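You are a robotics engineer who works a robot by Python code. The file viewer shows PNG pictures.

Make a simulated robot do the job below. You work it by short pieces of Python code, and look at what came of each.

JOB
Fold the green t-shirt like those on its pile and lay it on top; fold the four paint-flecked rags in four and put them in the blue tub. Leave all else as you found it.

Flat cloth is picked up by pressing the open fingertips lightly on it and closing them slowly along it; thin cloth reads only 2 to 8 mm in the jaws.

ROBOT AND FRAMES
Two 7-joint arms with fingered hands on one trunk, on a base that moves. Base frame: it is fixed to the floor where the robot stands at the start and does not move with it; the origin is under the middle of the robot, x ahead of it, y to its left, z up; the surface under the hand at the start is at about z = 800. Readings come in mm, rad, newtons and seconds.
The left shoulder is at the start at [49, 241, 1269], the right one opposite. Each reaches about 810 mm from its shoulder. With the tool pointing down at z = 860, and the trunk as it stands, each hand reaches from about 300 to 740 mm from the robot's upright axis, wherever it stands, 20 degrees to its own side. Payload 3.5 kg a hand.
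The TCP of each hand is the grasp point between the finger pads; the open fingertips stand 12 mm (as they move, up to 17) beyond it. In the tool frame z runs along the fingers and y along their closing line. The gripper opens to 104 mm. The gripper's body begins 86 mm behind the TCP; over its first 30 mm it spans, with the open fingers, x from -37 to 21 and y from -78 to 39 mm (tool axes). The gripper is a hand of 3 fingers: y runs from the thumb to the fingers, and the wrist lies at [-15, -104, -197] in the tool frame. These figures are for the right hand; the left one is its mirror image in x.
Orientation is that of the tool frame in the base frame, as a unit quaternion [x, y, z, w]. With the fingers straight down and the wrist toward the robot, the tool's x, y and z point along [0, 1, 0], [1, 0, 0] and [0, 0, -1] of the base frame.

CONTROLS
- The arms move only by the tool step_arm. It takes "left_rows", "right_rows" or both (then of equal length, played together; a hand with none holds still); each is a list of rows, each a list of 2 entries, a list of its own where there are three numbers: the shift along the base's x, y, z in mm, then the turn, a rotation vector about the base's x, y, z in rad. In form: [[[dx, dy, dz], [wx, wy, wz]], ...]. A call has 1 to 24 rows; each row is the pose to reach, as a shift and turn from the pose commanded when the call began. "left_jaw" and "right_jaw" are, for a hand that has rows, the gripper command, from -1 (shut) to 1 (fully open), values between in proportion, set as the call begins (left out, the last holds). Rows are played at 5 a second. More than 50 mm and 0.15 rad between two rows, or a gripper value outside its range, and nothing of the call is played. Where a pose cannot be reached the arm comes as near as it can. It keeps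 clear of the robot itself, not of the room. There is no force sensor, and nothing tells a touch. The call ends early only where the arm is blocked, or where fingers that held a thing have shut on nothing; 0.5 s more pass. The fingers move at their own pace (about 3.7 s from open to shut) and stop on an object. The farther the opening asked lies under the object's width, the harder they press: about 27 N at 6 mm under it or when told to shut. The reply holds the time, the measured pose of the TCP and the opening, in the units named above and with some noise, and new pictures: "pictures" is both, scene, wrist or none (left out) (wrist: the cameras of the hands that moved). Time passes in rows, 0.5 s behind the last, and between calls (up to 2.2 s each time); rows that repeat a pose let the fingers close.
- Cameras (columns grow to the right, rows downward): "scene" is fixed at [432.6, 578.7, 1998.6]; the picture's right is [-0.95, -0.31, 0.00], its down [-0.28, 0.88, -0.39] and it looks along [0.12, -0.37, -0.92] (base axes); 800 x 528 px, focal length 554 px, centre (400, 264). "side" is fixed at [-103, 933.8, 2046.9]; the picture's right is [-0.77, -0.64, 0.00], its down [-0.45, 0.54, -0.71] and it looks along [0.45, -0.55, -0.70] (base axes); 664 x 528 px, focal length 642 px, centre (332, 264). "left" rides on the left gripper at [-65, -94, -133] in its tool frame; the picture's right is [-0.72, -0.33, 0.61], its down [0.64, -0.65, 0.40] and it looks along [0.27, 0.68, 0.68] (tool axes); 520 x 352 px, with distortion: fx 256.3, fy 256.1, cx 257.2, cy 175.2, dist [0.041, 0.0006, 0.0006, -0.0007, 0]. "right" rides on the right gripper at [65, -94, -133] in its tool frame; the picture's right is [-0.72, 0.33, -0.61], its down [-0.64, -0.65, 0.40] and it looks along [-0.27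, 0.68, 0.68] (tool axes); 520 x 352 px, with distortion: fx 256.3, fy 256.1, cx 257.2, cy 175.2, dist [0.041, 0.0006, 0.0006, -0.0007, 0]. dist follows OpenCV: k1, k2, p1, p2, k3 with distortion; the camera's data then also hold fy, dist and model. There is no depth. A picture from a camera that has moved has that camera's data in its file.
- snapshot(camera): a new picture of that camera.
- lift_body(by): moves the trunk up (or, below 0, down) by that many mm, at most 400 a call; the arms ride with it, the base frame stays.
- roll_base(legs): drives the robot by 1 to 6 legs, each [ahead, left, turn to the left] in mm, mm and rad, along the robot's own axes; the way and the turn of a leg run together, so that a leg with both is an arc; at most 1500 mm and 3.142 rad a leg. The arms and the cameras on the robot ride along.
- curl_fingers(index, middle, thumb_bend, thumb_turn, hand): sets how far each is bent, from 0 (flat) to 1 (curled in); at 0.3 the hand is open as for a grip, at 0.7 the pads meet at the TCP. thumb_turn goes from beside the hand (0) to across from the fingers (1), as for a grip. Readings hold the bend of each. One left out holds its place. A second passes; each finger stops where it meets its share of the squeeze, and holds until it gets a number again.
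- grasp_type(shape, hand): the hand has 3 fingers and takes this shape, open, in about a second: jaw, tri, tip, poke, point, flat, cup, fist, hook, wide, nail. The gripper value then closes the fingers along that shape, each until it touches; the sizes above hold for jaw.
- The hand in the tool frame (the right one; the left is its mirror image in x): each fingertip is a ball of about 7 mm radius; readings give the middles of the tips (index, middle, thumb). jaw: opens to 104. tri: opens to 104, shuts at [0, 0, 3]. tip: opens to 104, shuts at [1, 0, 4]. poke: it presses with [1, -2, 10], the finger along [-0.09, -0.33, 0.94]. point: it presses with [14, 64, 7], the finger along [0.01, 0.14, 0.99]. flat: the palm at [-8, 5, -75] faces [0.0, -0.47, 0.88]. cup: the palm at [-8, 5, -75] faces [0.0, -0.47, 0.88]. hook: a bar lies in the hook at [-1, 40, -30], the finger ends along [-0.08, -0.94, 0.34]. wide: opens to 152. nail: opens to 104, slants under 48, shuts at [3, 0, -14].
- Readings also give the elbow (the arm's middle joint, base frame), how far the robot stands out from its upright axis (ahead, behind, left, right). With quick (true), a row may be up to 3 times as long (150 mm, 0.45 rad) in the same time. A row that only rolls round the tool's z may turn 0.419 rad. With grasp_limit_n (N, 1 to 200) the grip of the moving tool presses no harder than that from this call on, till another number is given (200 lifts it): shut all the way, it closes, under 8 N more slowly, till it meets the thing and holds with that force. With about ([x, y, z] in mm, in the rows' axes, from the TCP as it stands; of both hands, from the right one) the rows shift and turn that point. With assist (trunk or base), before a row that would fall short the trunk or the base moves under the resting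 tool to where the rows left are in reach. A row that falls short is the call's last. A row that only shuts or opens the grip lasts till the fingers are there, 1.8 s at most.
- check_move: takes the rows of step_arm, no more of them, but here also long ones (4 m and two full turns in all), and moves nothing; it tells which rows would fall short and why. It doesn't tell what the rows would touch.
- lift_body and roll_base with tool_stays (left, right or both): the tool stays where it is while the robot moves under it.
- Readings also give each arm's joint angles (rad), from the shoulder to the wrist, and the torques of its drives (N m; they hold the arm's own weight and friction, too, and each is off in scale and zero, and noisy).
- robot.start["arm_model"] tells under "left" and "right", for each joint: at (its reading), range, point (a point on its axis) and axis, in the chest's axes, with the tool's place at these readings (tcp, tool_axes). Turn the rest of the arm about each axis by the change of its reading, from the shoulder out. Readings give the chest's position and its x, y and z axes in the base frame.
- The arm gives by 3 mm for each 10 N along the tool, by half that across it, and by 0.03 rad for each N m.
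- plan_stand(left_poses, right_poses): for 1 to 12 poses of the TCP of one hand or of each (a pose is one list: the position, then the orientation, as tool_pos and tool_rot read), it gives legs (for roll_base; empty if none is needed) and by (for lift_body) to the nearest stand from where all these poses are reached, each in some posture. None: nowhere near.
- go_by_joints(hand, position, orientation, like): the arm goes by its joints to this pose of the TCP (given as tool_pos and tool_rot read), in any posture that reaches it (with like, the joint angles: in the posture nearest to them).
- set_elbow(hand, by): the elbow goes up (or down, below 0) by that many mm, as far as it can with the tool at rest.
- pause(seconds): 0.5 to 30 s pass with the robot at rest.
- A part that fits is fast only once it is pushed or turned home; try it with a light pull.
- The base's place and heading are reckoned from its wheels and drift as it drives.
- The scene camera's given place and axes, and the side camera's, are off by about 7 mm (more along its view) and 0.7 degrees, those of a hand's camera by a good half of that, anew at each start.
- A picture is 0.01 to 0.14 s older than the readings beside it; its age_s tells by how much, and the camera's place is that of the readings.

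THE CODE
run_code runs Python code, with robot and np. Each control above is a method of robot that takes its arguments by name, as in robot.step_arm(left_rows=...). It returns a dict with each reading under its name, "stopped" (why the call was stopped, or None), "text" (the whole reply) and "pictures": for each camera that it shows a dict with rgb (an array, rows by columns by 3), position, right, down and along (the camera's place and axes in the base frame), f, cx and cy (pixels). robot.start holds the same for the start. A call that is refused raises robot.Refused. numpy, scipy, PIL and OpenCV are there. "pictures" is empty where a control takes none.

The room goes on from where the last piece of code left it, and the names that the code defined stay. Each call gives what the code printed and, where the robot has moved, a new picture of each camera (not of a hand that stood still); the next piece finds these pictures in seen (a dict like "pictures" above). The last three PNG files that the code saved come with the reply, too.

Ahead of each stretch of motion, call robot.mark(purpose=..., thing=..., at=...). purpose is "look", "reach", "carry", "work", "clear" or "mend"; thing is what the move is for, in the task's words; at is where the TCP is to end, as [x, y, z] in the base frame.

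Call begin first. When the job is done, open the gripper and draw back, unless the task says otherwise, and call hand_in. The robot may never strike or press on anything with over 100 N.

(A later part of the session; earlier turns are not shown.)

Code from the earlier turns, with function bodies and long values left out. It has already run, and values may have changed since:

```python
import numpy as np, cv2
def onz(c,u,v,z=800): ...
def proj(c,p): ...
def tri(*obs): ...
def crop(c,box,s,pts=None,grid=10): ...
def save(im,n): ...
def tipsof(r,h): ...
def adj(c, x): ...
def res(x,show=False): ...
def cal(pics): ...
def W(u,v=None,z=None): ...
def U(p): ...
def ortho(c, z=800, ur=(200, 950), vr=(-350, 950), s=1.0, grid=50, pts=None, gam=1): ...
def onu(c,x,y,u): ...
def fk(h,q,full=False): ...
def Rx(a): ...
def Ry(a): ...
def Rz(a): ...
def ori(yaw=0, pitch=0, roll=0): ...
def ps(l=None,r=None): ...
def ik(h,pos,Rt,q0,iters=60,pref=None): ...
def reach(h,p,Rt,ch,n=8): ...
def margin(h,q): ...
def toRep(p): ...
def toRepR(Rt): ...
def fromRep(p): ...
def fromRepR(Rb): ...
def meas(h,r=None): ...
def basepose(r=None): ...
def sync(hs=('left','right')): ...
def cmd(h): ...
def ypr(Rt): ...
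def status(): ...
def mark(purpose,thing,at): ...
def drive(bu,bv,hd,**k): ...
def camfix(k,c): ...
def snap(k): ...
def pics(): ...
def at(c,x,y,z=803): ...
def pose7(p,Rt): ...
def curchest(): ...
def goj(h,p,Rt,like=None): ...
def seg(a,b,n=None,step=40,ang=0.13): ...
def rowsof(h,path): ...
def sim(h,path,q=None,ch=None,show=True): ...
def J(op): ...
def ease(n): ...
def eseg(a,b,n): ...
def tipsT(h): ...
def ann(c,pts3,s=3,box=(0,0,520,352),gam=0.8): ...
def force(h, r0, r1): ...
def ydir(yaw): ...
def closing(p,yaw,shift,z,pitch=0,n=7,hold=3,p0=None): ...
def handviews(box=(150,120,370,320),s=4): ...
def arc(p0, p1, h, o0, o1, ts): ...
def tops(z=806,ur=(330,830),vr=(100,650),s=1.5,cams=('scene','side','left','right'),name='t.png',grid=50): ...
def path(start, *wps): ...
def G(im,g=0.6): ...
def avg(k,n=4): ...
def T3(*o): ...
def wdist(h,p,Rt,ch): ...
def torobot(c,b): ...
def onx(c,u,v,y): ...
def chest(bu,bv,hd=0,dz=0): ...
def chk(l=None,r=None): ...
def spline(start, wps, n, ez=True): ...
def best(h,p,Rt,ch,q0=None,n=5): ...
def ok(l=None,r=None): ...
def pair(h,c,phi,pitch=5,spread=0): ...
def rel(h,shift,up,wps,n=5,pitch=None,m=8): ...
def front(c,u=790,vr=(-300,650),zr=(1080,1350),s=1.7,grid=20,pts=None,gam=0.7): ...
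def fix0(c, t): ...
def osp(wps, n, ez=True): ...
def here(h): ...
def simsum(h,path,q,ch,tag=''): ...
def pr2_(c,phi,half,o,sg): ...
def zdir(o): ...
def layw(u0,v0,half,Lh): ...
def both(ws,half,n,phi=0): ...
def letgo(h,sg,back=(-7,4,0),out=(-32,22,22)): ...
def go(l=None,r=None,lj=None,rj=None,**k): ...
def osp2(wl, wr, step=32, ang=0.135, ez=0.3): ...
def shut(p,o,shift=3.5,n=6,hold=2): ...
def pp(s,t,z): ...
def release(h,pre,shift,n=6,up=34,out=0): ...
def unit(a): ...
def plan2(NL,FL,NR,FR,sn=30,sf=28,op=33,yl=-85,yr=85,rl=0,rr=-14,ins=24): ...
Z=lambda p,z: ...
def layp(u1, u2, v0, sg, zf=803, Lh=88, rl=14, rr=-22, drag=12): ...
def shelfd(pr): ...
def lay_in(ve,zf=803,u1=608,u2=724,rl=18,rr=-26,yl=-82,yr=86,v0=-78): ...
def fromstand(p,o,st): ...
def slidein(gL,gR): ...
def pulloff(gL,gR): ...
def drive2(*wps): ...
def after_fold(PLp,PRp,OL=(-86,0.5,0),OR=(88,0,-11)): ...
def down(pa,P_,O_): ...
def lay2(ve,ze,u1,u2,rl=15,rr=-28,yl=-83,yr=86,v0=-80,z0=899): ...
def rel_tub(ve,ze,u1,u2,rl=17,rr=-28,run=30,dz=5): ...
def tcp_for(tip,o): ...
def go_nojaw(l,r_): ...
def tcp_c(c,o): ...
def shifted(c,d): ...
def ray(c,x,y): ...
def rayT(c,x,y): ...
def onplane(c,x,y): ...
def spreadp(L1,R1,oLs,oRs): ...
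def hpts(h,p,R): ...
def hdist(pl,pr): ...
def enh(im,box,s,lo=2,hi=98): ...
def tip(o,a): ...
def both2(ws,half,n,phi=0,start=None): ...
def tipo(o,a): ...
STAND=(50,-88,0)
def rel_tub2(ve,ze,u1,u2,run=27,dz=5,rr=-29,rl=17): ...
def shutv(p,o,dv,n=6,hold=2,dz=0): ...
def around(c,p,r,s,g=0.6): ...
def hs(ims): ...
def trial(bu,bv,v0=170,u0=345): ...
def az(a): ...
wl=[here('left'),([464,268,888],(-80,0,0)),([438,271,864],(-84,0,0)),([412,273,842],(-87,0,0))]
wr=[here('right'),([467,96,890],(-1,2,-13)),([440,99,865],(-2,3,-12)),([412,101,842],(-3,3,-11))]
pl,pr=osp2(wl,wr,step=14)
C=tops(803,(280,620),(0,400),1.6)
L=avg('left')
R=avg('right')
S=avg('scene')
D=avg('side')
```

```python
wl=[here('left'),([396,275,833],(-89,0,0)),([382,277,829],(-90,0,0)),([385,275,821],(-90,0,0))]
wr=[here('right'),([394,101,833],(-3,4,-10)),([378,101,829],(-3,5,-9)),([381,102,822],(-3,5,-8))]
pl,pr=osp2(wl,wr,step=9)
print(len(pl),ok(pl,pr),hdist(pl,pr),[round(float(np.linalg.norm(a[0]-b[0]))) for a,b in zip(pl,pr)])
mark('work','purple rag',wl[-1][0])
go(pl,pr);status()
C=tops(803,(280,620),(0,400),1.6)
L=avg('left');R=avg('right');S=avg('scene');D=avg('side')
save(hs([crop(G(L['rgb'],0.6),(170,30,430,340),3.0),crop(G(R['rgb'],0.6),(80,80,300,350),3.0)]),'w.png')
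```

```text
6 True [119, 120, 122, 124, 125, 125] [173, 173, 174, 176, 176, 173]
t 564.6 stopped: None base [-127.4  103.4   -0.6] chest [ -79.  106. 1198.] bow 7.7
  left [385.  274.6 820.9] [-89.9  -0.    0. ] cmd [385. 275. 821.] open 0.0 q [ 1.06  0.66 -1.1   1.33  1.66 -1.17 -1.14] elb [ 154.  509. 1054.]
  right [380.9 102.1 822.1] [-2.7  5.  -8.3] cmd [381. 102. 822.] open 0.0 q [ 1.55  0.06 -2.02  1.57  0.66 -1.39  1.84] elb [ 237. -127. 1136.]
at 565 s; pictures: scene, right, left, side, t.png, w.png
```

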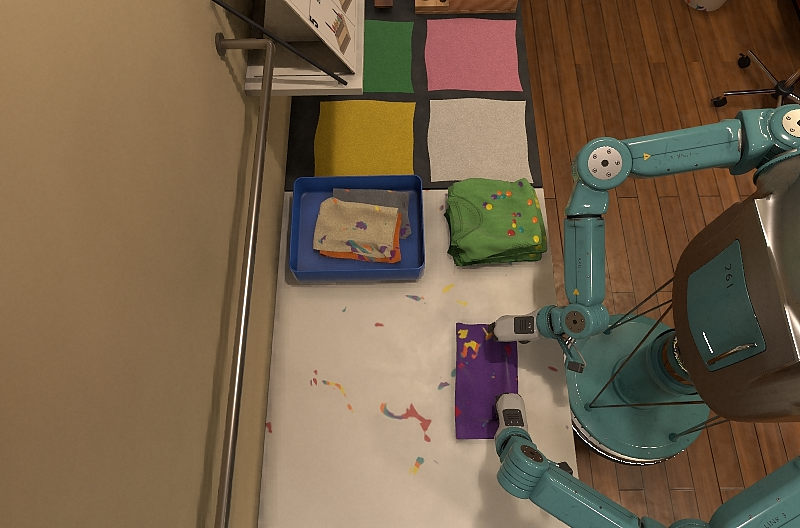

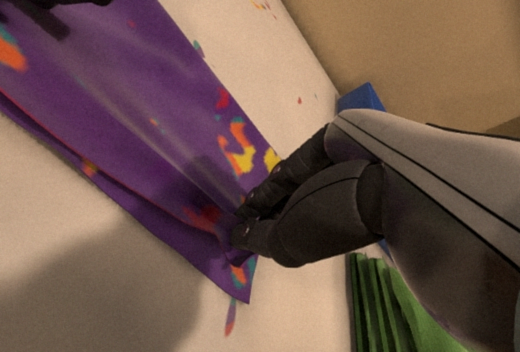

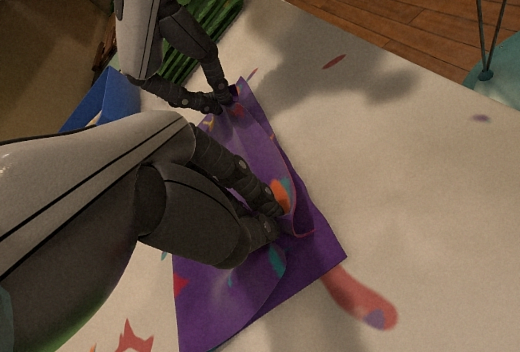

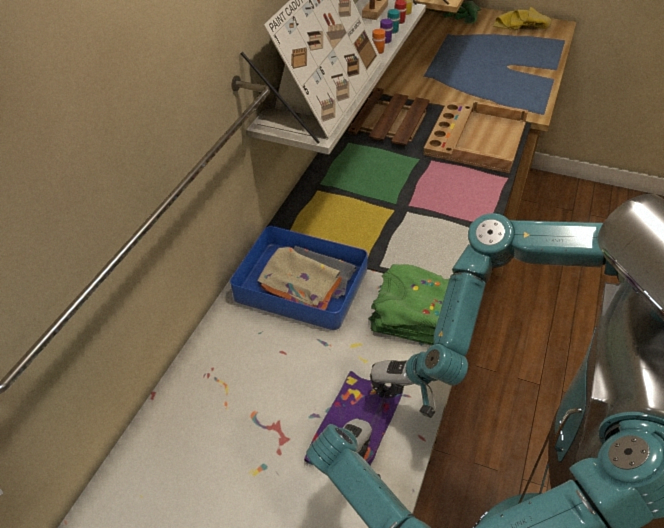

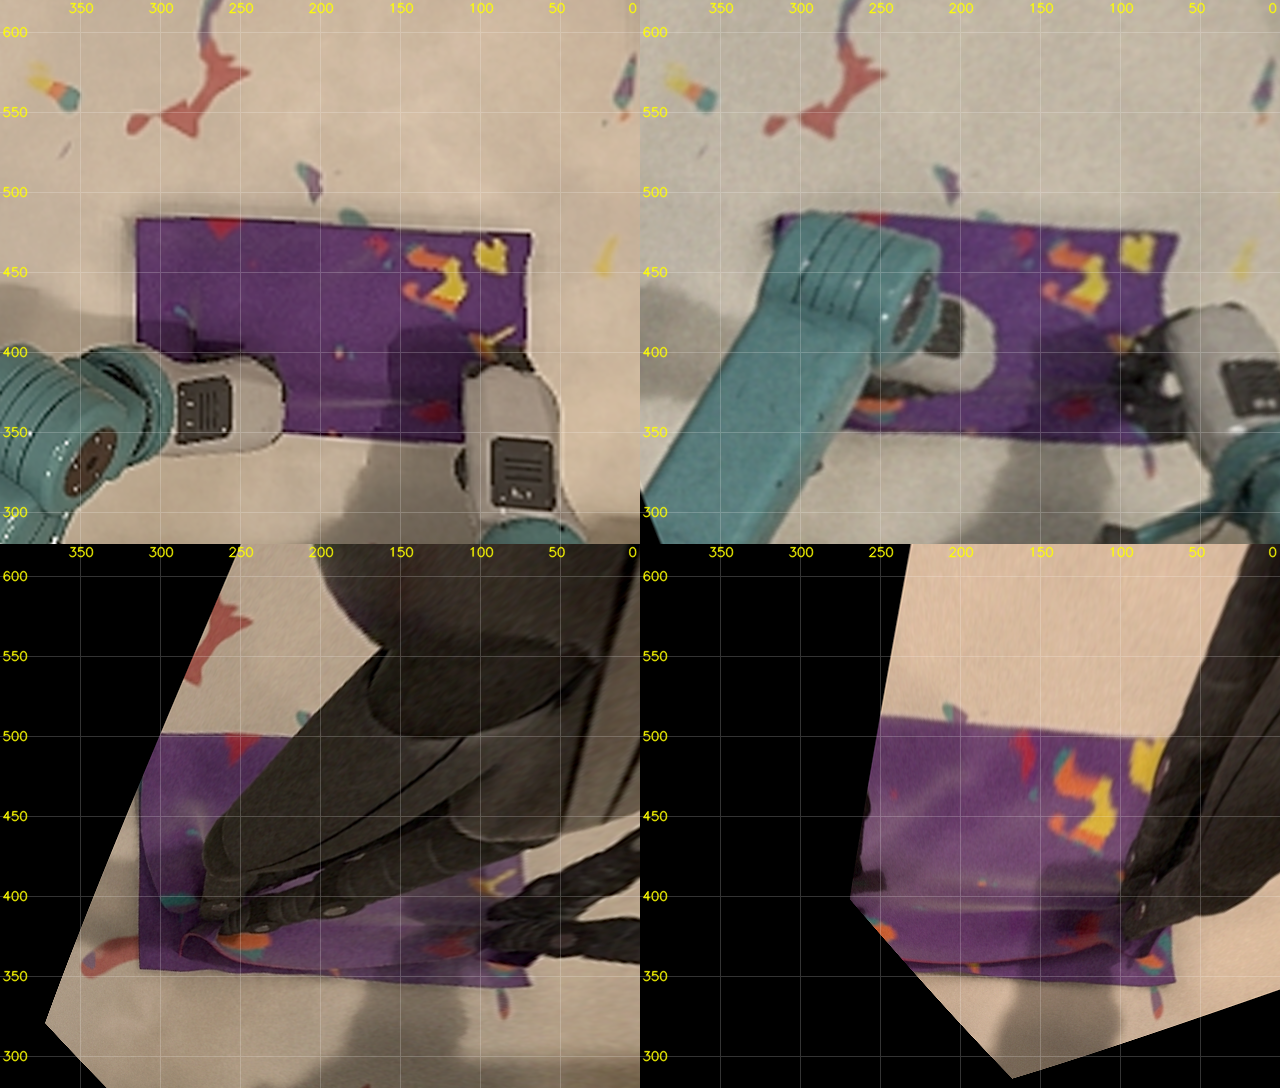

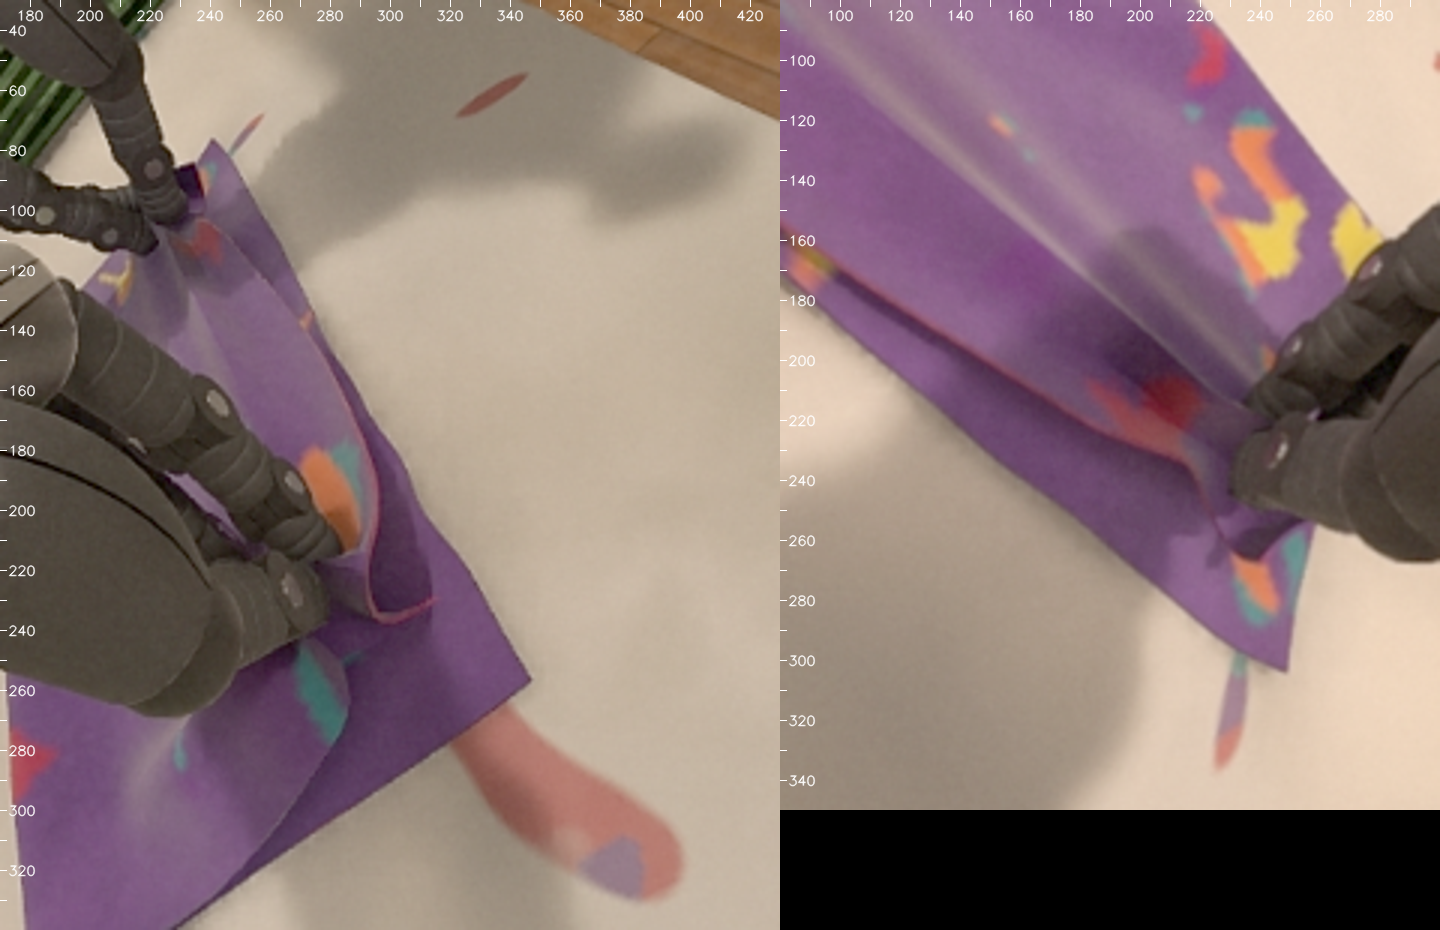

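```python
for z in (803,808,813,818): print(z,'Lcorner',at(L,315,229,z),at(L,300,237,z),at(L,293,222,z),'side',at(L,285,250,z),at(L,286,266,z))
for z in (803,808,813,818): print(z,'R',at(R,223,268,z),at(R,240,266,z),at(R,226,256,z),at(R,256,254,z))
print(T3((L,235.5,85),(R,240,266)),T3((L,238,97),(R,226,256)))
print('low',at(L,347,256.5,801),at(R,249,303,801))
print('nose red',T3((L,180,283),(S,458.5,410)))
save(hs([enh(L['rgb'],(260,195,350,285),8),enh(R['rgb'],(195,215,285,305),8)]),'w.png')
print(tipsT('left'),tipsT('right'))
```

```text
803 Lcorner [362.2 287.1 803. ] [373.9 285.2 803. ] [373.3 272.9 803. ] side [387.9 286.2 803. ] [392.1 295.6 803. ]
808 Lcorner [360.8 289.7 808. ] [372.2 287.9 808. ] [371.5 276.  808. ] side [385.6 288.8 808. ] [389.7 298.  808. ]
813 Lcorner [359.5 292.4 813. ] [370.4 290.6 813. ] [369.8 279.1 813. ] side [383.4 291.5 813. ] [387.3 300.4 813. ]
818 Lcorner [358.1 295.  818. ] [368.6 293.3 818. ] [368.  282.3 818. ] side [381.2 294.2 818. ] [384.9 302.7 818. ]
803 R [355.2  95.  803. ] [364.   82.1 803. ] [363.3  96.  803. ] [380.5  70.7 803. ]
808 R [352.4  98.5 808. ] [360.9  86.  808. ] [360.2  99.5 808. ] [376.7  75.1 808. ]
813 R [349.6 102.  813. ] [357.7  90.  813. ] [357.1 102.9 813. ] [372.9  79.5 813. ]
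818 R [346.7 105.5 818. ] [354.6  94.  818. ] [353.9 106.4 818. ] [369.2  83.9 818. ]
(array([354.3,  93. , 814.6]), [2.2, 2.2]) (array([361.1,  97.7, 804.1]), [1.4, 1.4])
low [354.9 311.6 801. ] [347.7  63.5 801. ]
nose red (array([478.1, 259.3, 815.6]), [0.9, 0.9])
[[378.98 268.31 818.3 ]
 [398.08 270.94 817.3 ]
 [385.77 275.42 821.3 ]] [[385.75 107.12 818.49]
 [380.53  90.78 820.93]
 [371.84 103.12 817.96]]
at 565 s; pictures: w.png
```

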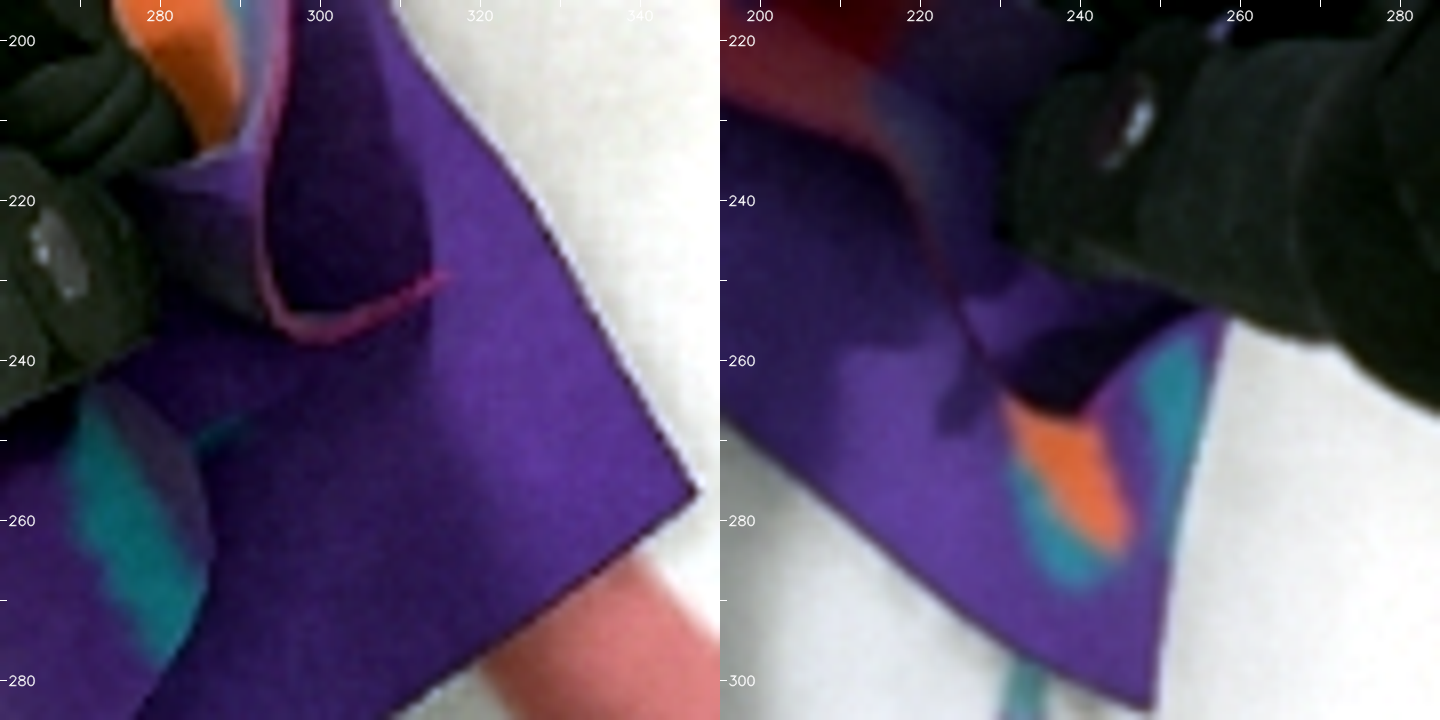

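```python
for o in [(-90,-20,0),(-90,20,0),(-3,-12,-8),(-3,5,-20),(-3,5,5)]: print(o,ori(*o)[:,2].round(2))
for ol,orr in [((-90,-20,8),(-3,-12,-18)),((-90,-20,-8),(-3,-12,2)),((-90,-15,0),(-3,-12,-8))]:
    pl,pr=osp2([here('left'),([385,275,829],ol)],[here('right'),([380,102,830],orr)],step=9)
    print(ol,ori(*ol)[:,2].round(2),orr,ori(*orr)[:,2].round(2),len(pl),ok(pl,pr),hdist(pl,pr))
```

```text
(-90, -20, 0) [-0.    0.34 -0.94]
(-90, 20, 0) [ 0.   -0.34 -0.94]
(-3, -12, -8) [-0.21 -0.13 -0.97]
(-3, 5, -20) [ 0.06 -0.35 -0.94]
(-3, 5, 5) [ 0.09  0.08 -0.99]
(-90, -20, 8) [ 0.14  0.34 -0.93] (-3, -12, -18) [-0.21 -0.3  -0.93] 3 True [117, 94, 75]
(-90, -20, -8) [-0.14  0.34 -0.93] (-3, -12, 2) [-0.21  0.05 -0.98] 3 True [125, 123, 118]
(-90, -15, 0) [-0.    0.26 -0.97] (-3, -12, -8) [-0.21 -0.13 -0.97] 3 True [122, 116, 105]
at 565 s; pictures: scene, side
```

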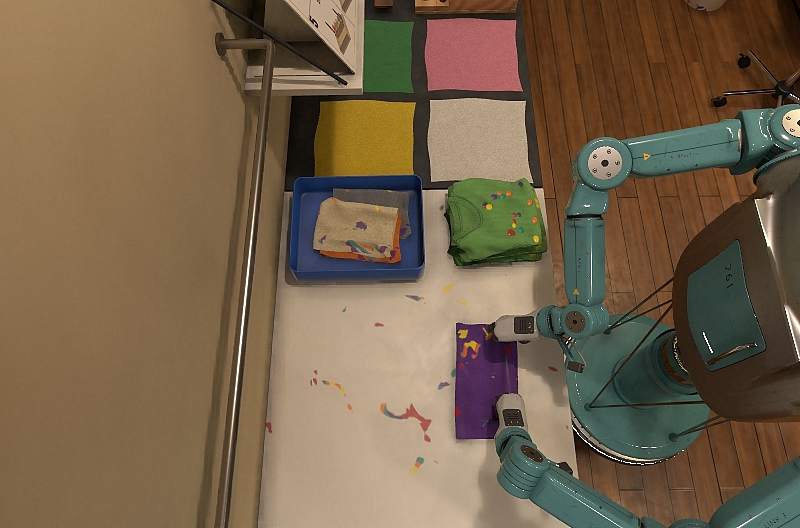

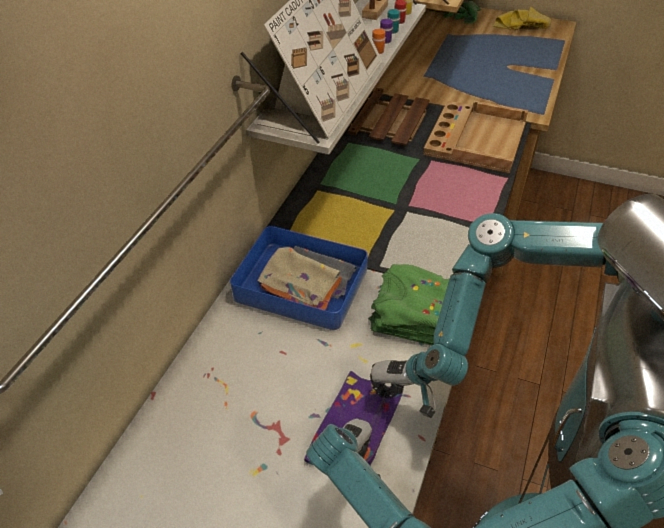

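```python
pl,pr=osp2([here('left'),([386,274,828],(-90,-19,-2))],[here('right'),([381,102,830],(-3,-12,-12))],step=9)
print(ok(pl,pr),hdist(pl,pr))
mark('work','purple rag',pl[-1][0])
go(pl,pr);status()
L=avg('left');R=avg('right');S=avg('scene');D=avg('side')
save(hs([crop(G(L['rgb'],0.6),(170,30,430,340),3.0),crop(G(R['rgb'],0.6),(80,80,300,350),3.0)]),'w.png')
C=tops(803,(280,620),(0,400),1.6)
```

```text
True [120, 109, 97]
t 565.6 stopped: None base [-127.4  103.4   -0.6] chest [ -79.  106. 1199.] bow 7.6
  left [386.2 273.  828.8] [-89.8 -19.1  -2.1] cmd [386. 274. 828.] open 0.0 q [ 1.23  0.54 -1.29  1.33  1.43 -1.31 -0.84] elb [ 188.  477. 1079.]
  right [380.1 103.4 830.4] [ -2.9 -12.3 -11.6] cmd [381. 102. 830.] open 0.0 q [ 1.55  0.03 -1.9   1.35  1.02 -1.34  1.46] elb [ 237. -117. 1143.]
at 566 s; pictures: scene, right, left, side, w.png, t.png
```

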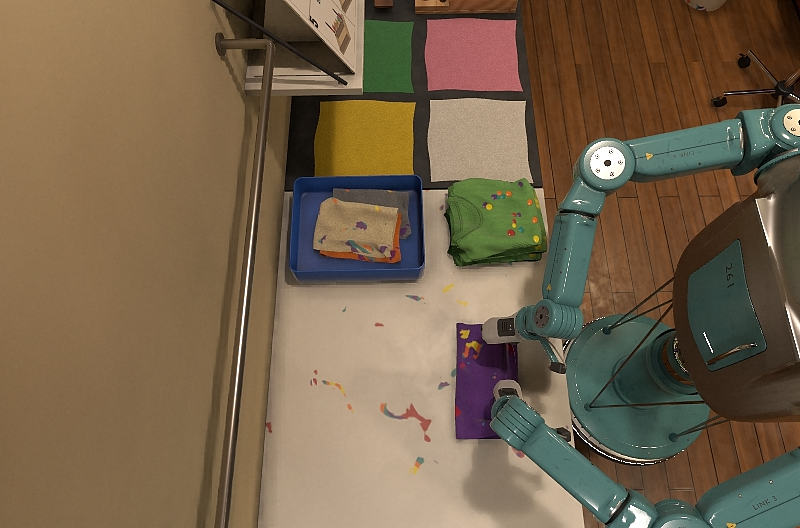

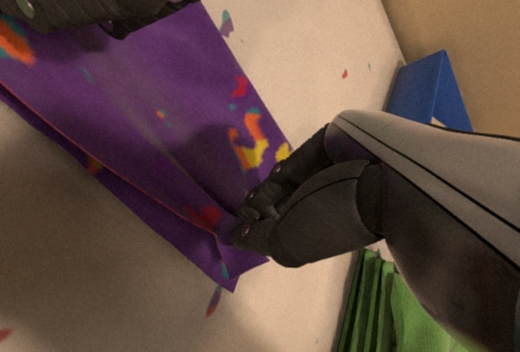

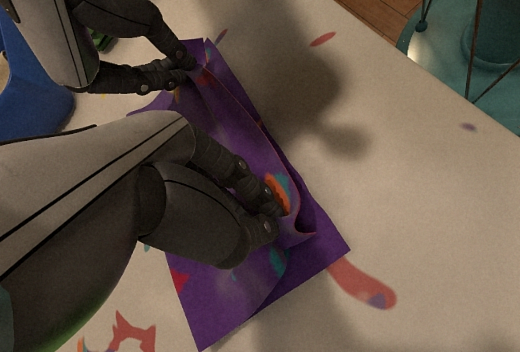

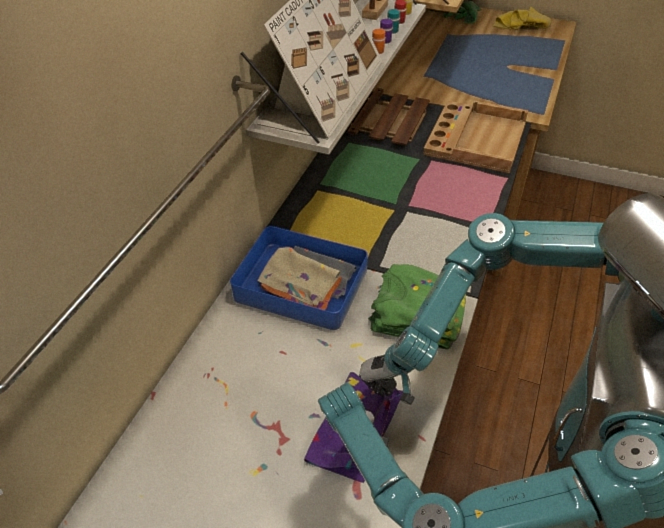

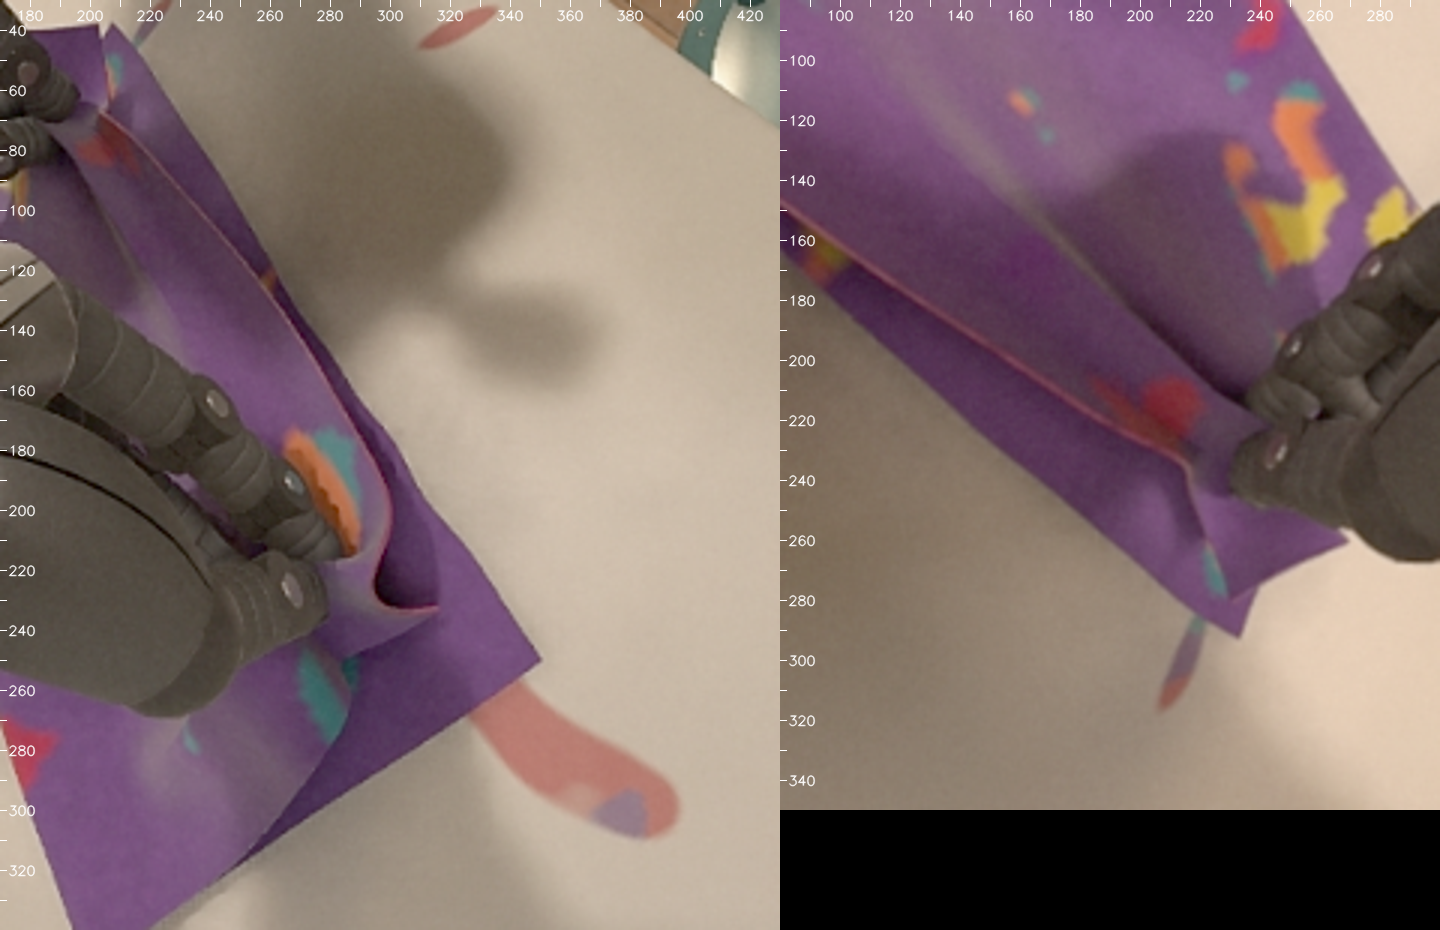

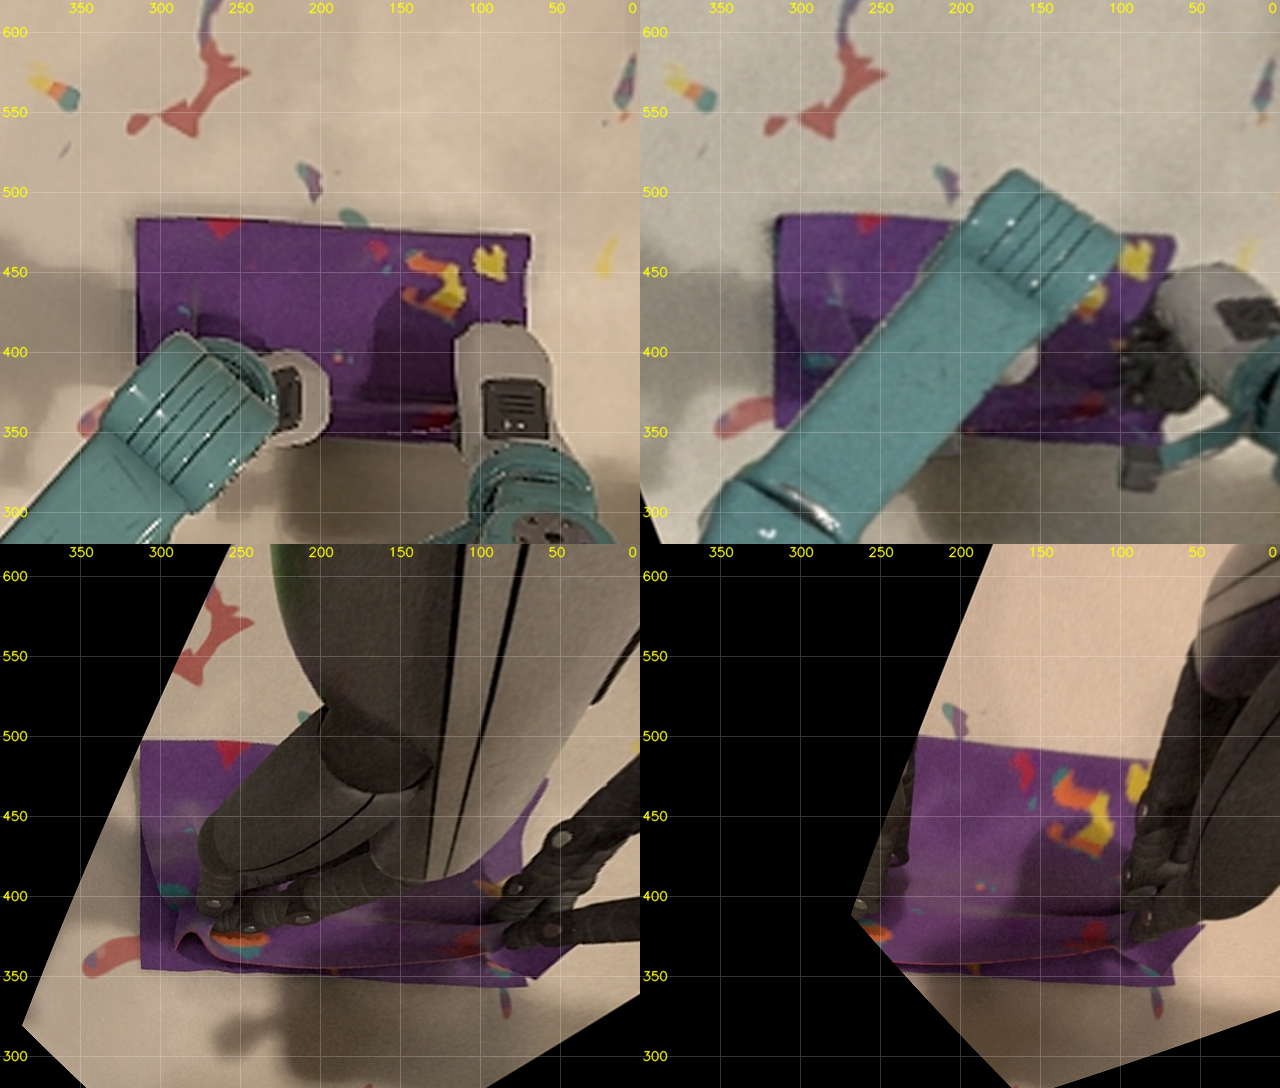

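```python
OL=(-90,-19,-2);OR=(-3,-12,-12)
pl=seg(cmd('left'),([387,275,821],ori(*OL)),2);pr=seg(cmd('right'),([383,102,823],ori(*OR)),2)
go(pl,pr)
pl=path(cmd('left'),([387,285,823],ori(*OL),4),([385,303,838],ori(-88,-15,-2),2),([383,308,862],ori(-88,-10,0),2))
pr=path(cmd('right'),([378,99,825],ori(*OR),4),([372,88,840],ori(0,-10,-12),2),([380,82,864],ori(10,-6,-12),2))
print(ok(pl,pr),hdist(pl,pr))
mark('clear','purple rag',pl[-1][0])
go(pl,pr,34,34);status()
C=tops(803,(280,620),(0,400),1.6)
```

```text
True [99, 102, 105, 108, 125, 144, 155, 159]
t 568.6 stopped: None base [-127.4  103.4   -0.6] chest [ -79.  106. 1200.] bow 7.6
  left [383.2 308.6 862.1] [-87.7 -10.3   0.3] cmd [383. 308. 862.] open 33.5 q [ 1.18  0.73 -1.17  1.46  1.55 -1.27 -0.93] elb [ 159.  526. 1086.]
  right [379.8  82.  864.1] [ 10.   -5.9 -12.1] cmd [380.  82. 864.] open 34.4 q [ 1.66  0.17 -1.94  1.63  0.9  -1.28  1.43] elb [ 241. -161. 1174.]
at 569 s; pictures: scene, right, left, side, t.png
```

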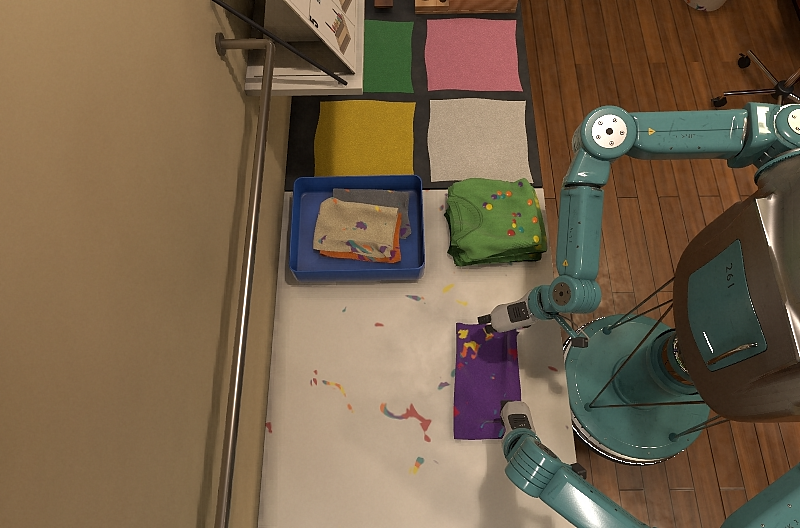

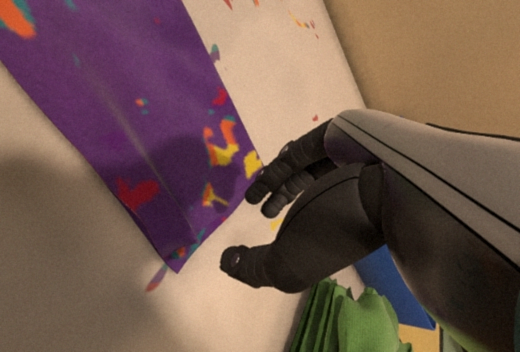

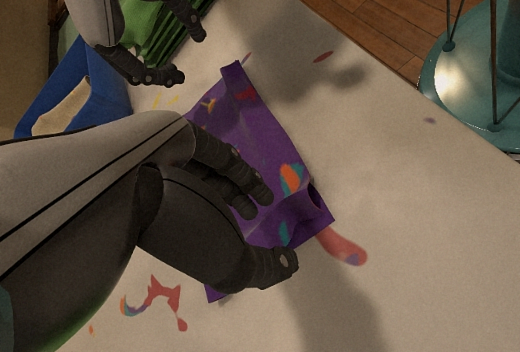

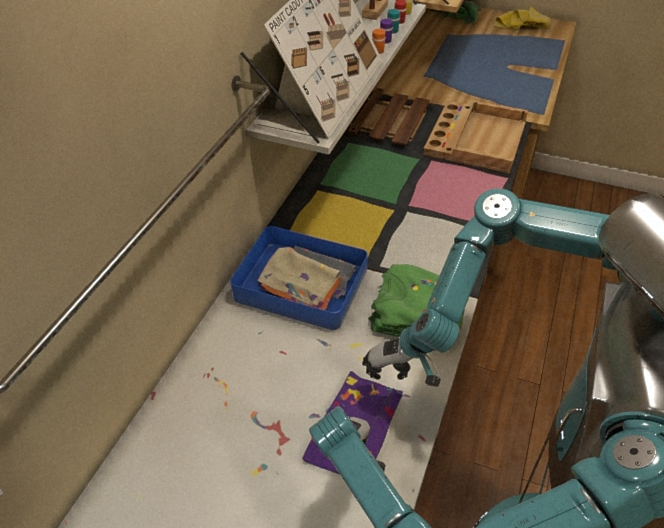

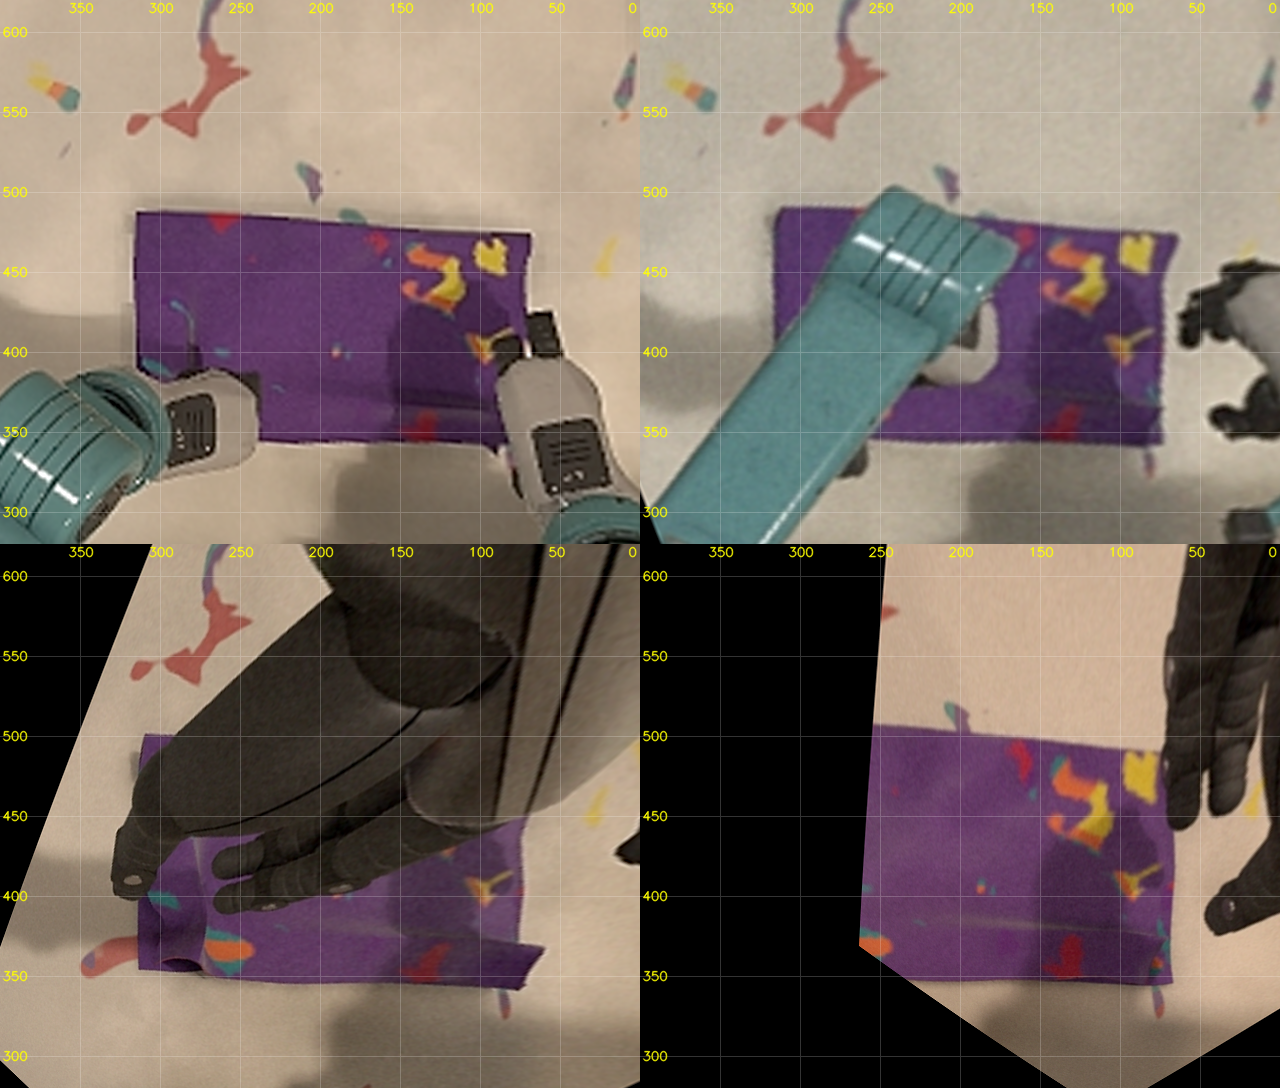

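```python
L=avg('left');R=avg('right');S=avg('scene');D=avg('side')
save(hs([enh(L['rgb'],(235,140,355,290),6),enh(L['rgb'],(180,45,290,150),6)]),'w.png')
save(hs([enh(R['rgb'],(80,100,270,290),5)]),'r.png')
```

```text
at 569 s; pictures: w.png, r.png
```

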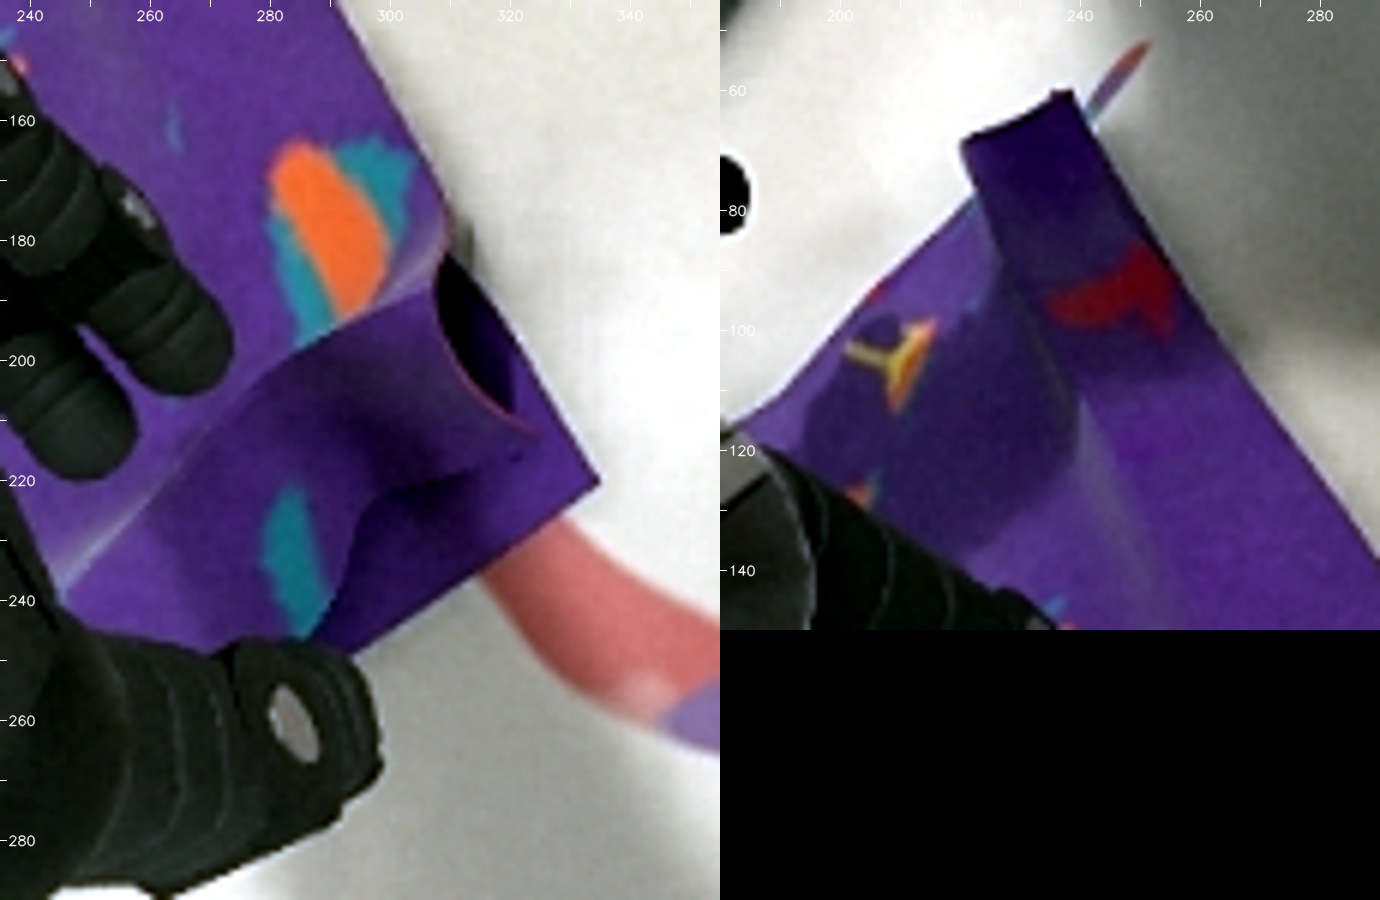

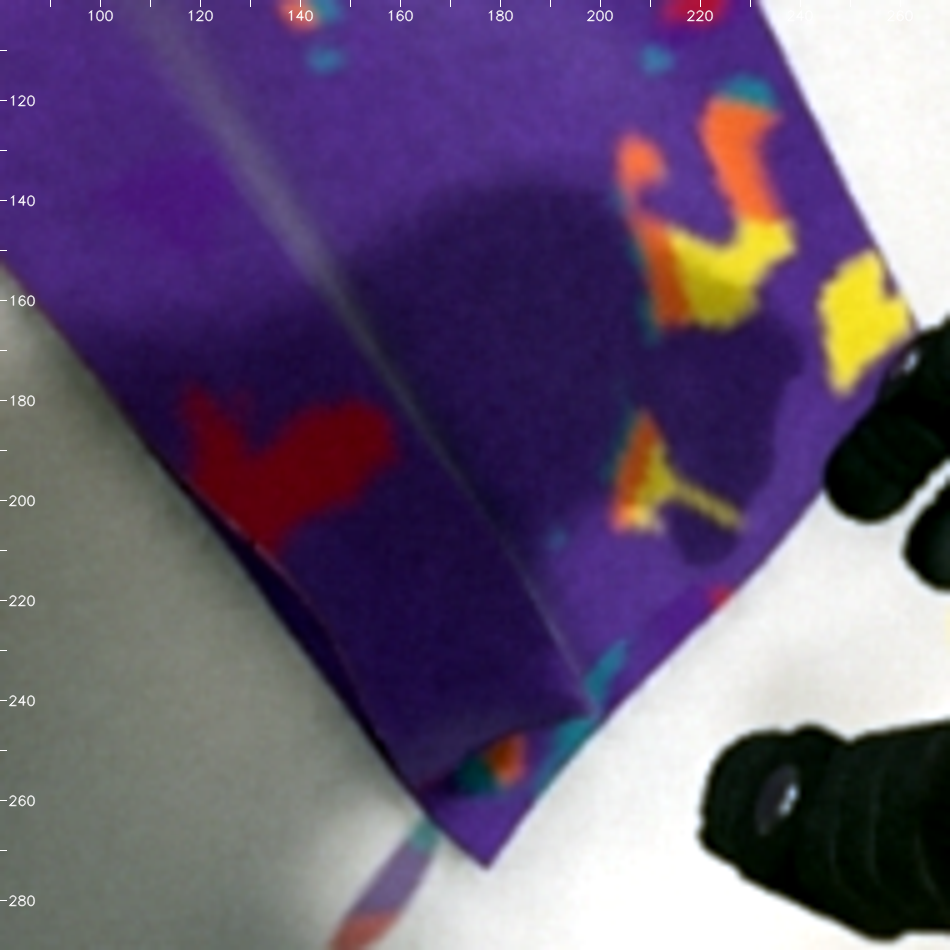

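```python
print('near mid',at(R,60,120,803),at(R,100,177,803),at(L,290,135,803))
print('low corners',at(L,334.5,220,801),at(R,177,273,801))
for z in (806,812): print(z,'nose',at(S,455.5,323,z),at(S,454,438.5,z),at(S,455.3,380,z))
print(T3((L,209,302.5),(S,454,438.5),(D,304.5,459)))
PLp=np.array([365,191.,811]);PRp=np.array([463,190.5,811]);OL=(-91,0.5,5);OR=(86,0,-11)
print(hdist([(PLp,ori(*OL))],[(PRp,ori(*OR))]))
pL,oL=here('left');pR,oR=here('right')
wl=[(pL,oL),([372,262,872],(-89,-4,2)),([365,215,868],(-91,0,4)),(Z(PLp,858),OL)]
wr=[(pR,oR),([425,100,880],(40,-2,-11)),([458,150,874],(70,0,-11)),(Z(PRp,858),OR)]
pl,pr=osp2(wl,wr,ez=0.1)
print(len(pl),ok(pl,pr),hdist(pl,pr))
print(ok(down(pl,PLp,OL),down(pr,PRp,OR)))
print('STAND',STAND)
```

```text
near mid [351.  195.2 803. ] [347.2 155.  803. ] [343.3 219.8 803. ]
low corners [354.6 312.1 801. ] [346.4  66.7 801. ]
806 nose [475.8  69.  806. ] [488.2 314.1 806. ] [481.  194.8 806. ]
812 nose [476.4  70.7 812. ] [488.7 314.6 812. ] [481.6 195.9 812. ]
(array([486.7, 314.7, 815.1]), [2.6, 2.3, 4.1])
[81]
10 True [148, 136, 124, 113, 105, 102, 98, 90, 86, 81]
True
STAND (50, -88, 0)
at 569 s; pictures: scene, side
```

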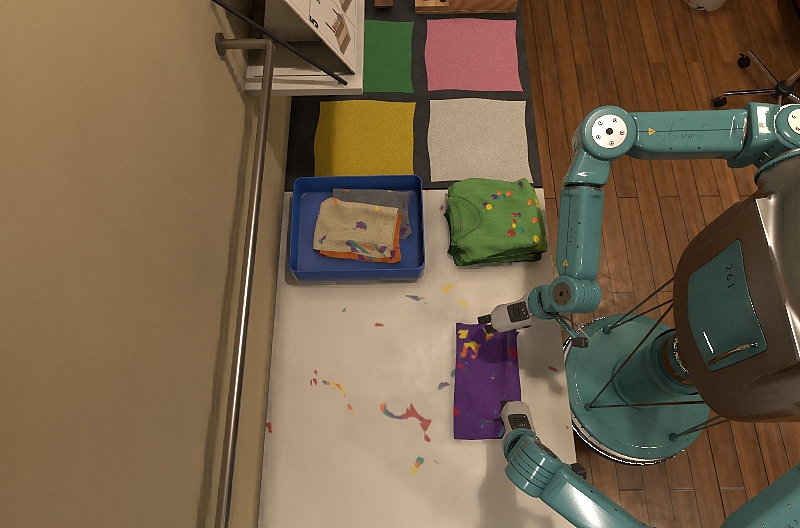

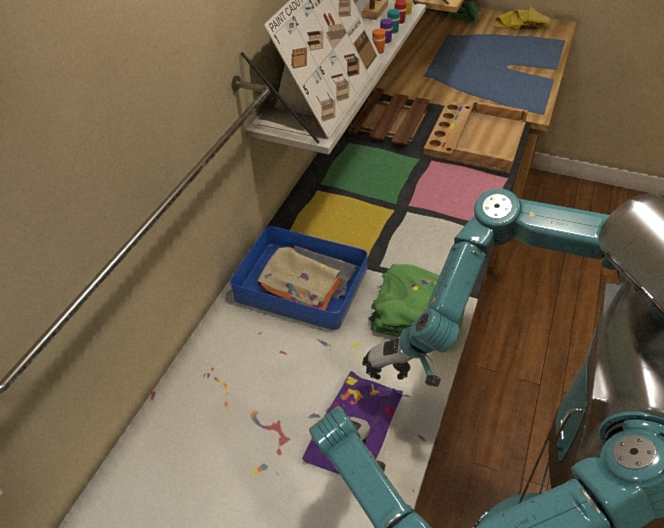

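```python
PLp=np.array([366,191.,811]);PRp=np.array([462,190.5,811]);OL=(-91.5,0.5,3);OR=(86,0,-9)
wl=[(pL,oL),([372,262,868],(-89,-4,1)),([366,215,864],(-91,0,3)),(Z(PLp,852),OL)]
wr=[(pR,oR),([425,100,876],(40,-2,-11)),([458,150,870],(70,0,-10)),(Z(PRp,852),OR)]
pl,pr=osp2(wl,wr,ez=0.1)
print(len(pl),ok(pl,pr),hdist(pl,pr))
mark('reach','purple rag',PRp)
go(pl,pr,62,62);status()
C=tops(803,(280,620),(0,400),1.6)
print(tipsT('left'),tipsT('right'))
```

```text
10 True [148, 135, 123, 112, 105, 101, 98, 89, 85, 83]
t 571.4 stopped: None base [-127.4  103.4   -0.7] chest [ -79.  106. 1199.] bow 7.7
  left [365.7 191.1 851.8] [-91.3   0.4   3.1] cmd [366. 191. 852.] open 62.2 q [ 1.11  0.58 -1.18  1.53  1.53 -1.09 -0.87] elb [ 170.  489. 1057.]
  right [461.9 189.9 851.7] [86.1 -0.1 -9.1] cmd [462.  190.5 852. ] open 59.6 q [ 1.45 -0.08 -1.66  0.69  1.89 -0.79 -0.99] elb [ 228.  -84. 1118.]
[[358.89 154.01 848.16]
 [376.39 152.51 848.21]
 [366.62 230.55 847.99]] [[459.32 228.61 847.06]
 [476.17 226.76 850.08]
 [460.24 150.76 847.96]]
at 571 s; pictures: scene, right, left, side, t.png
```

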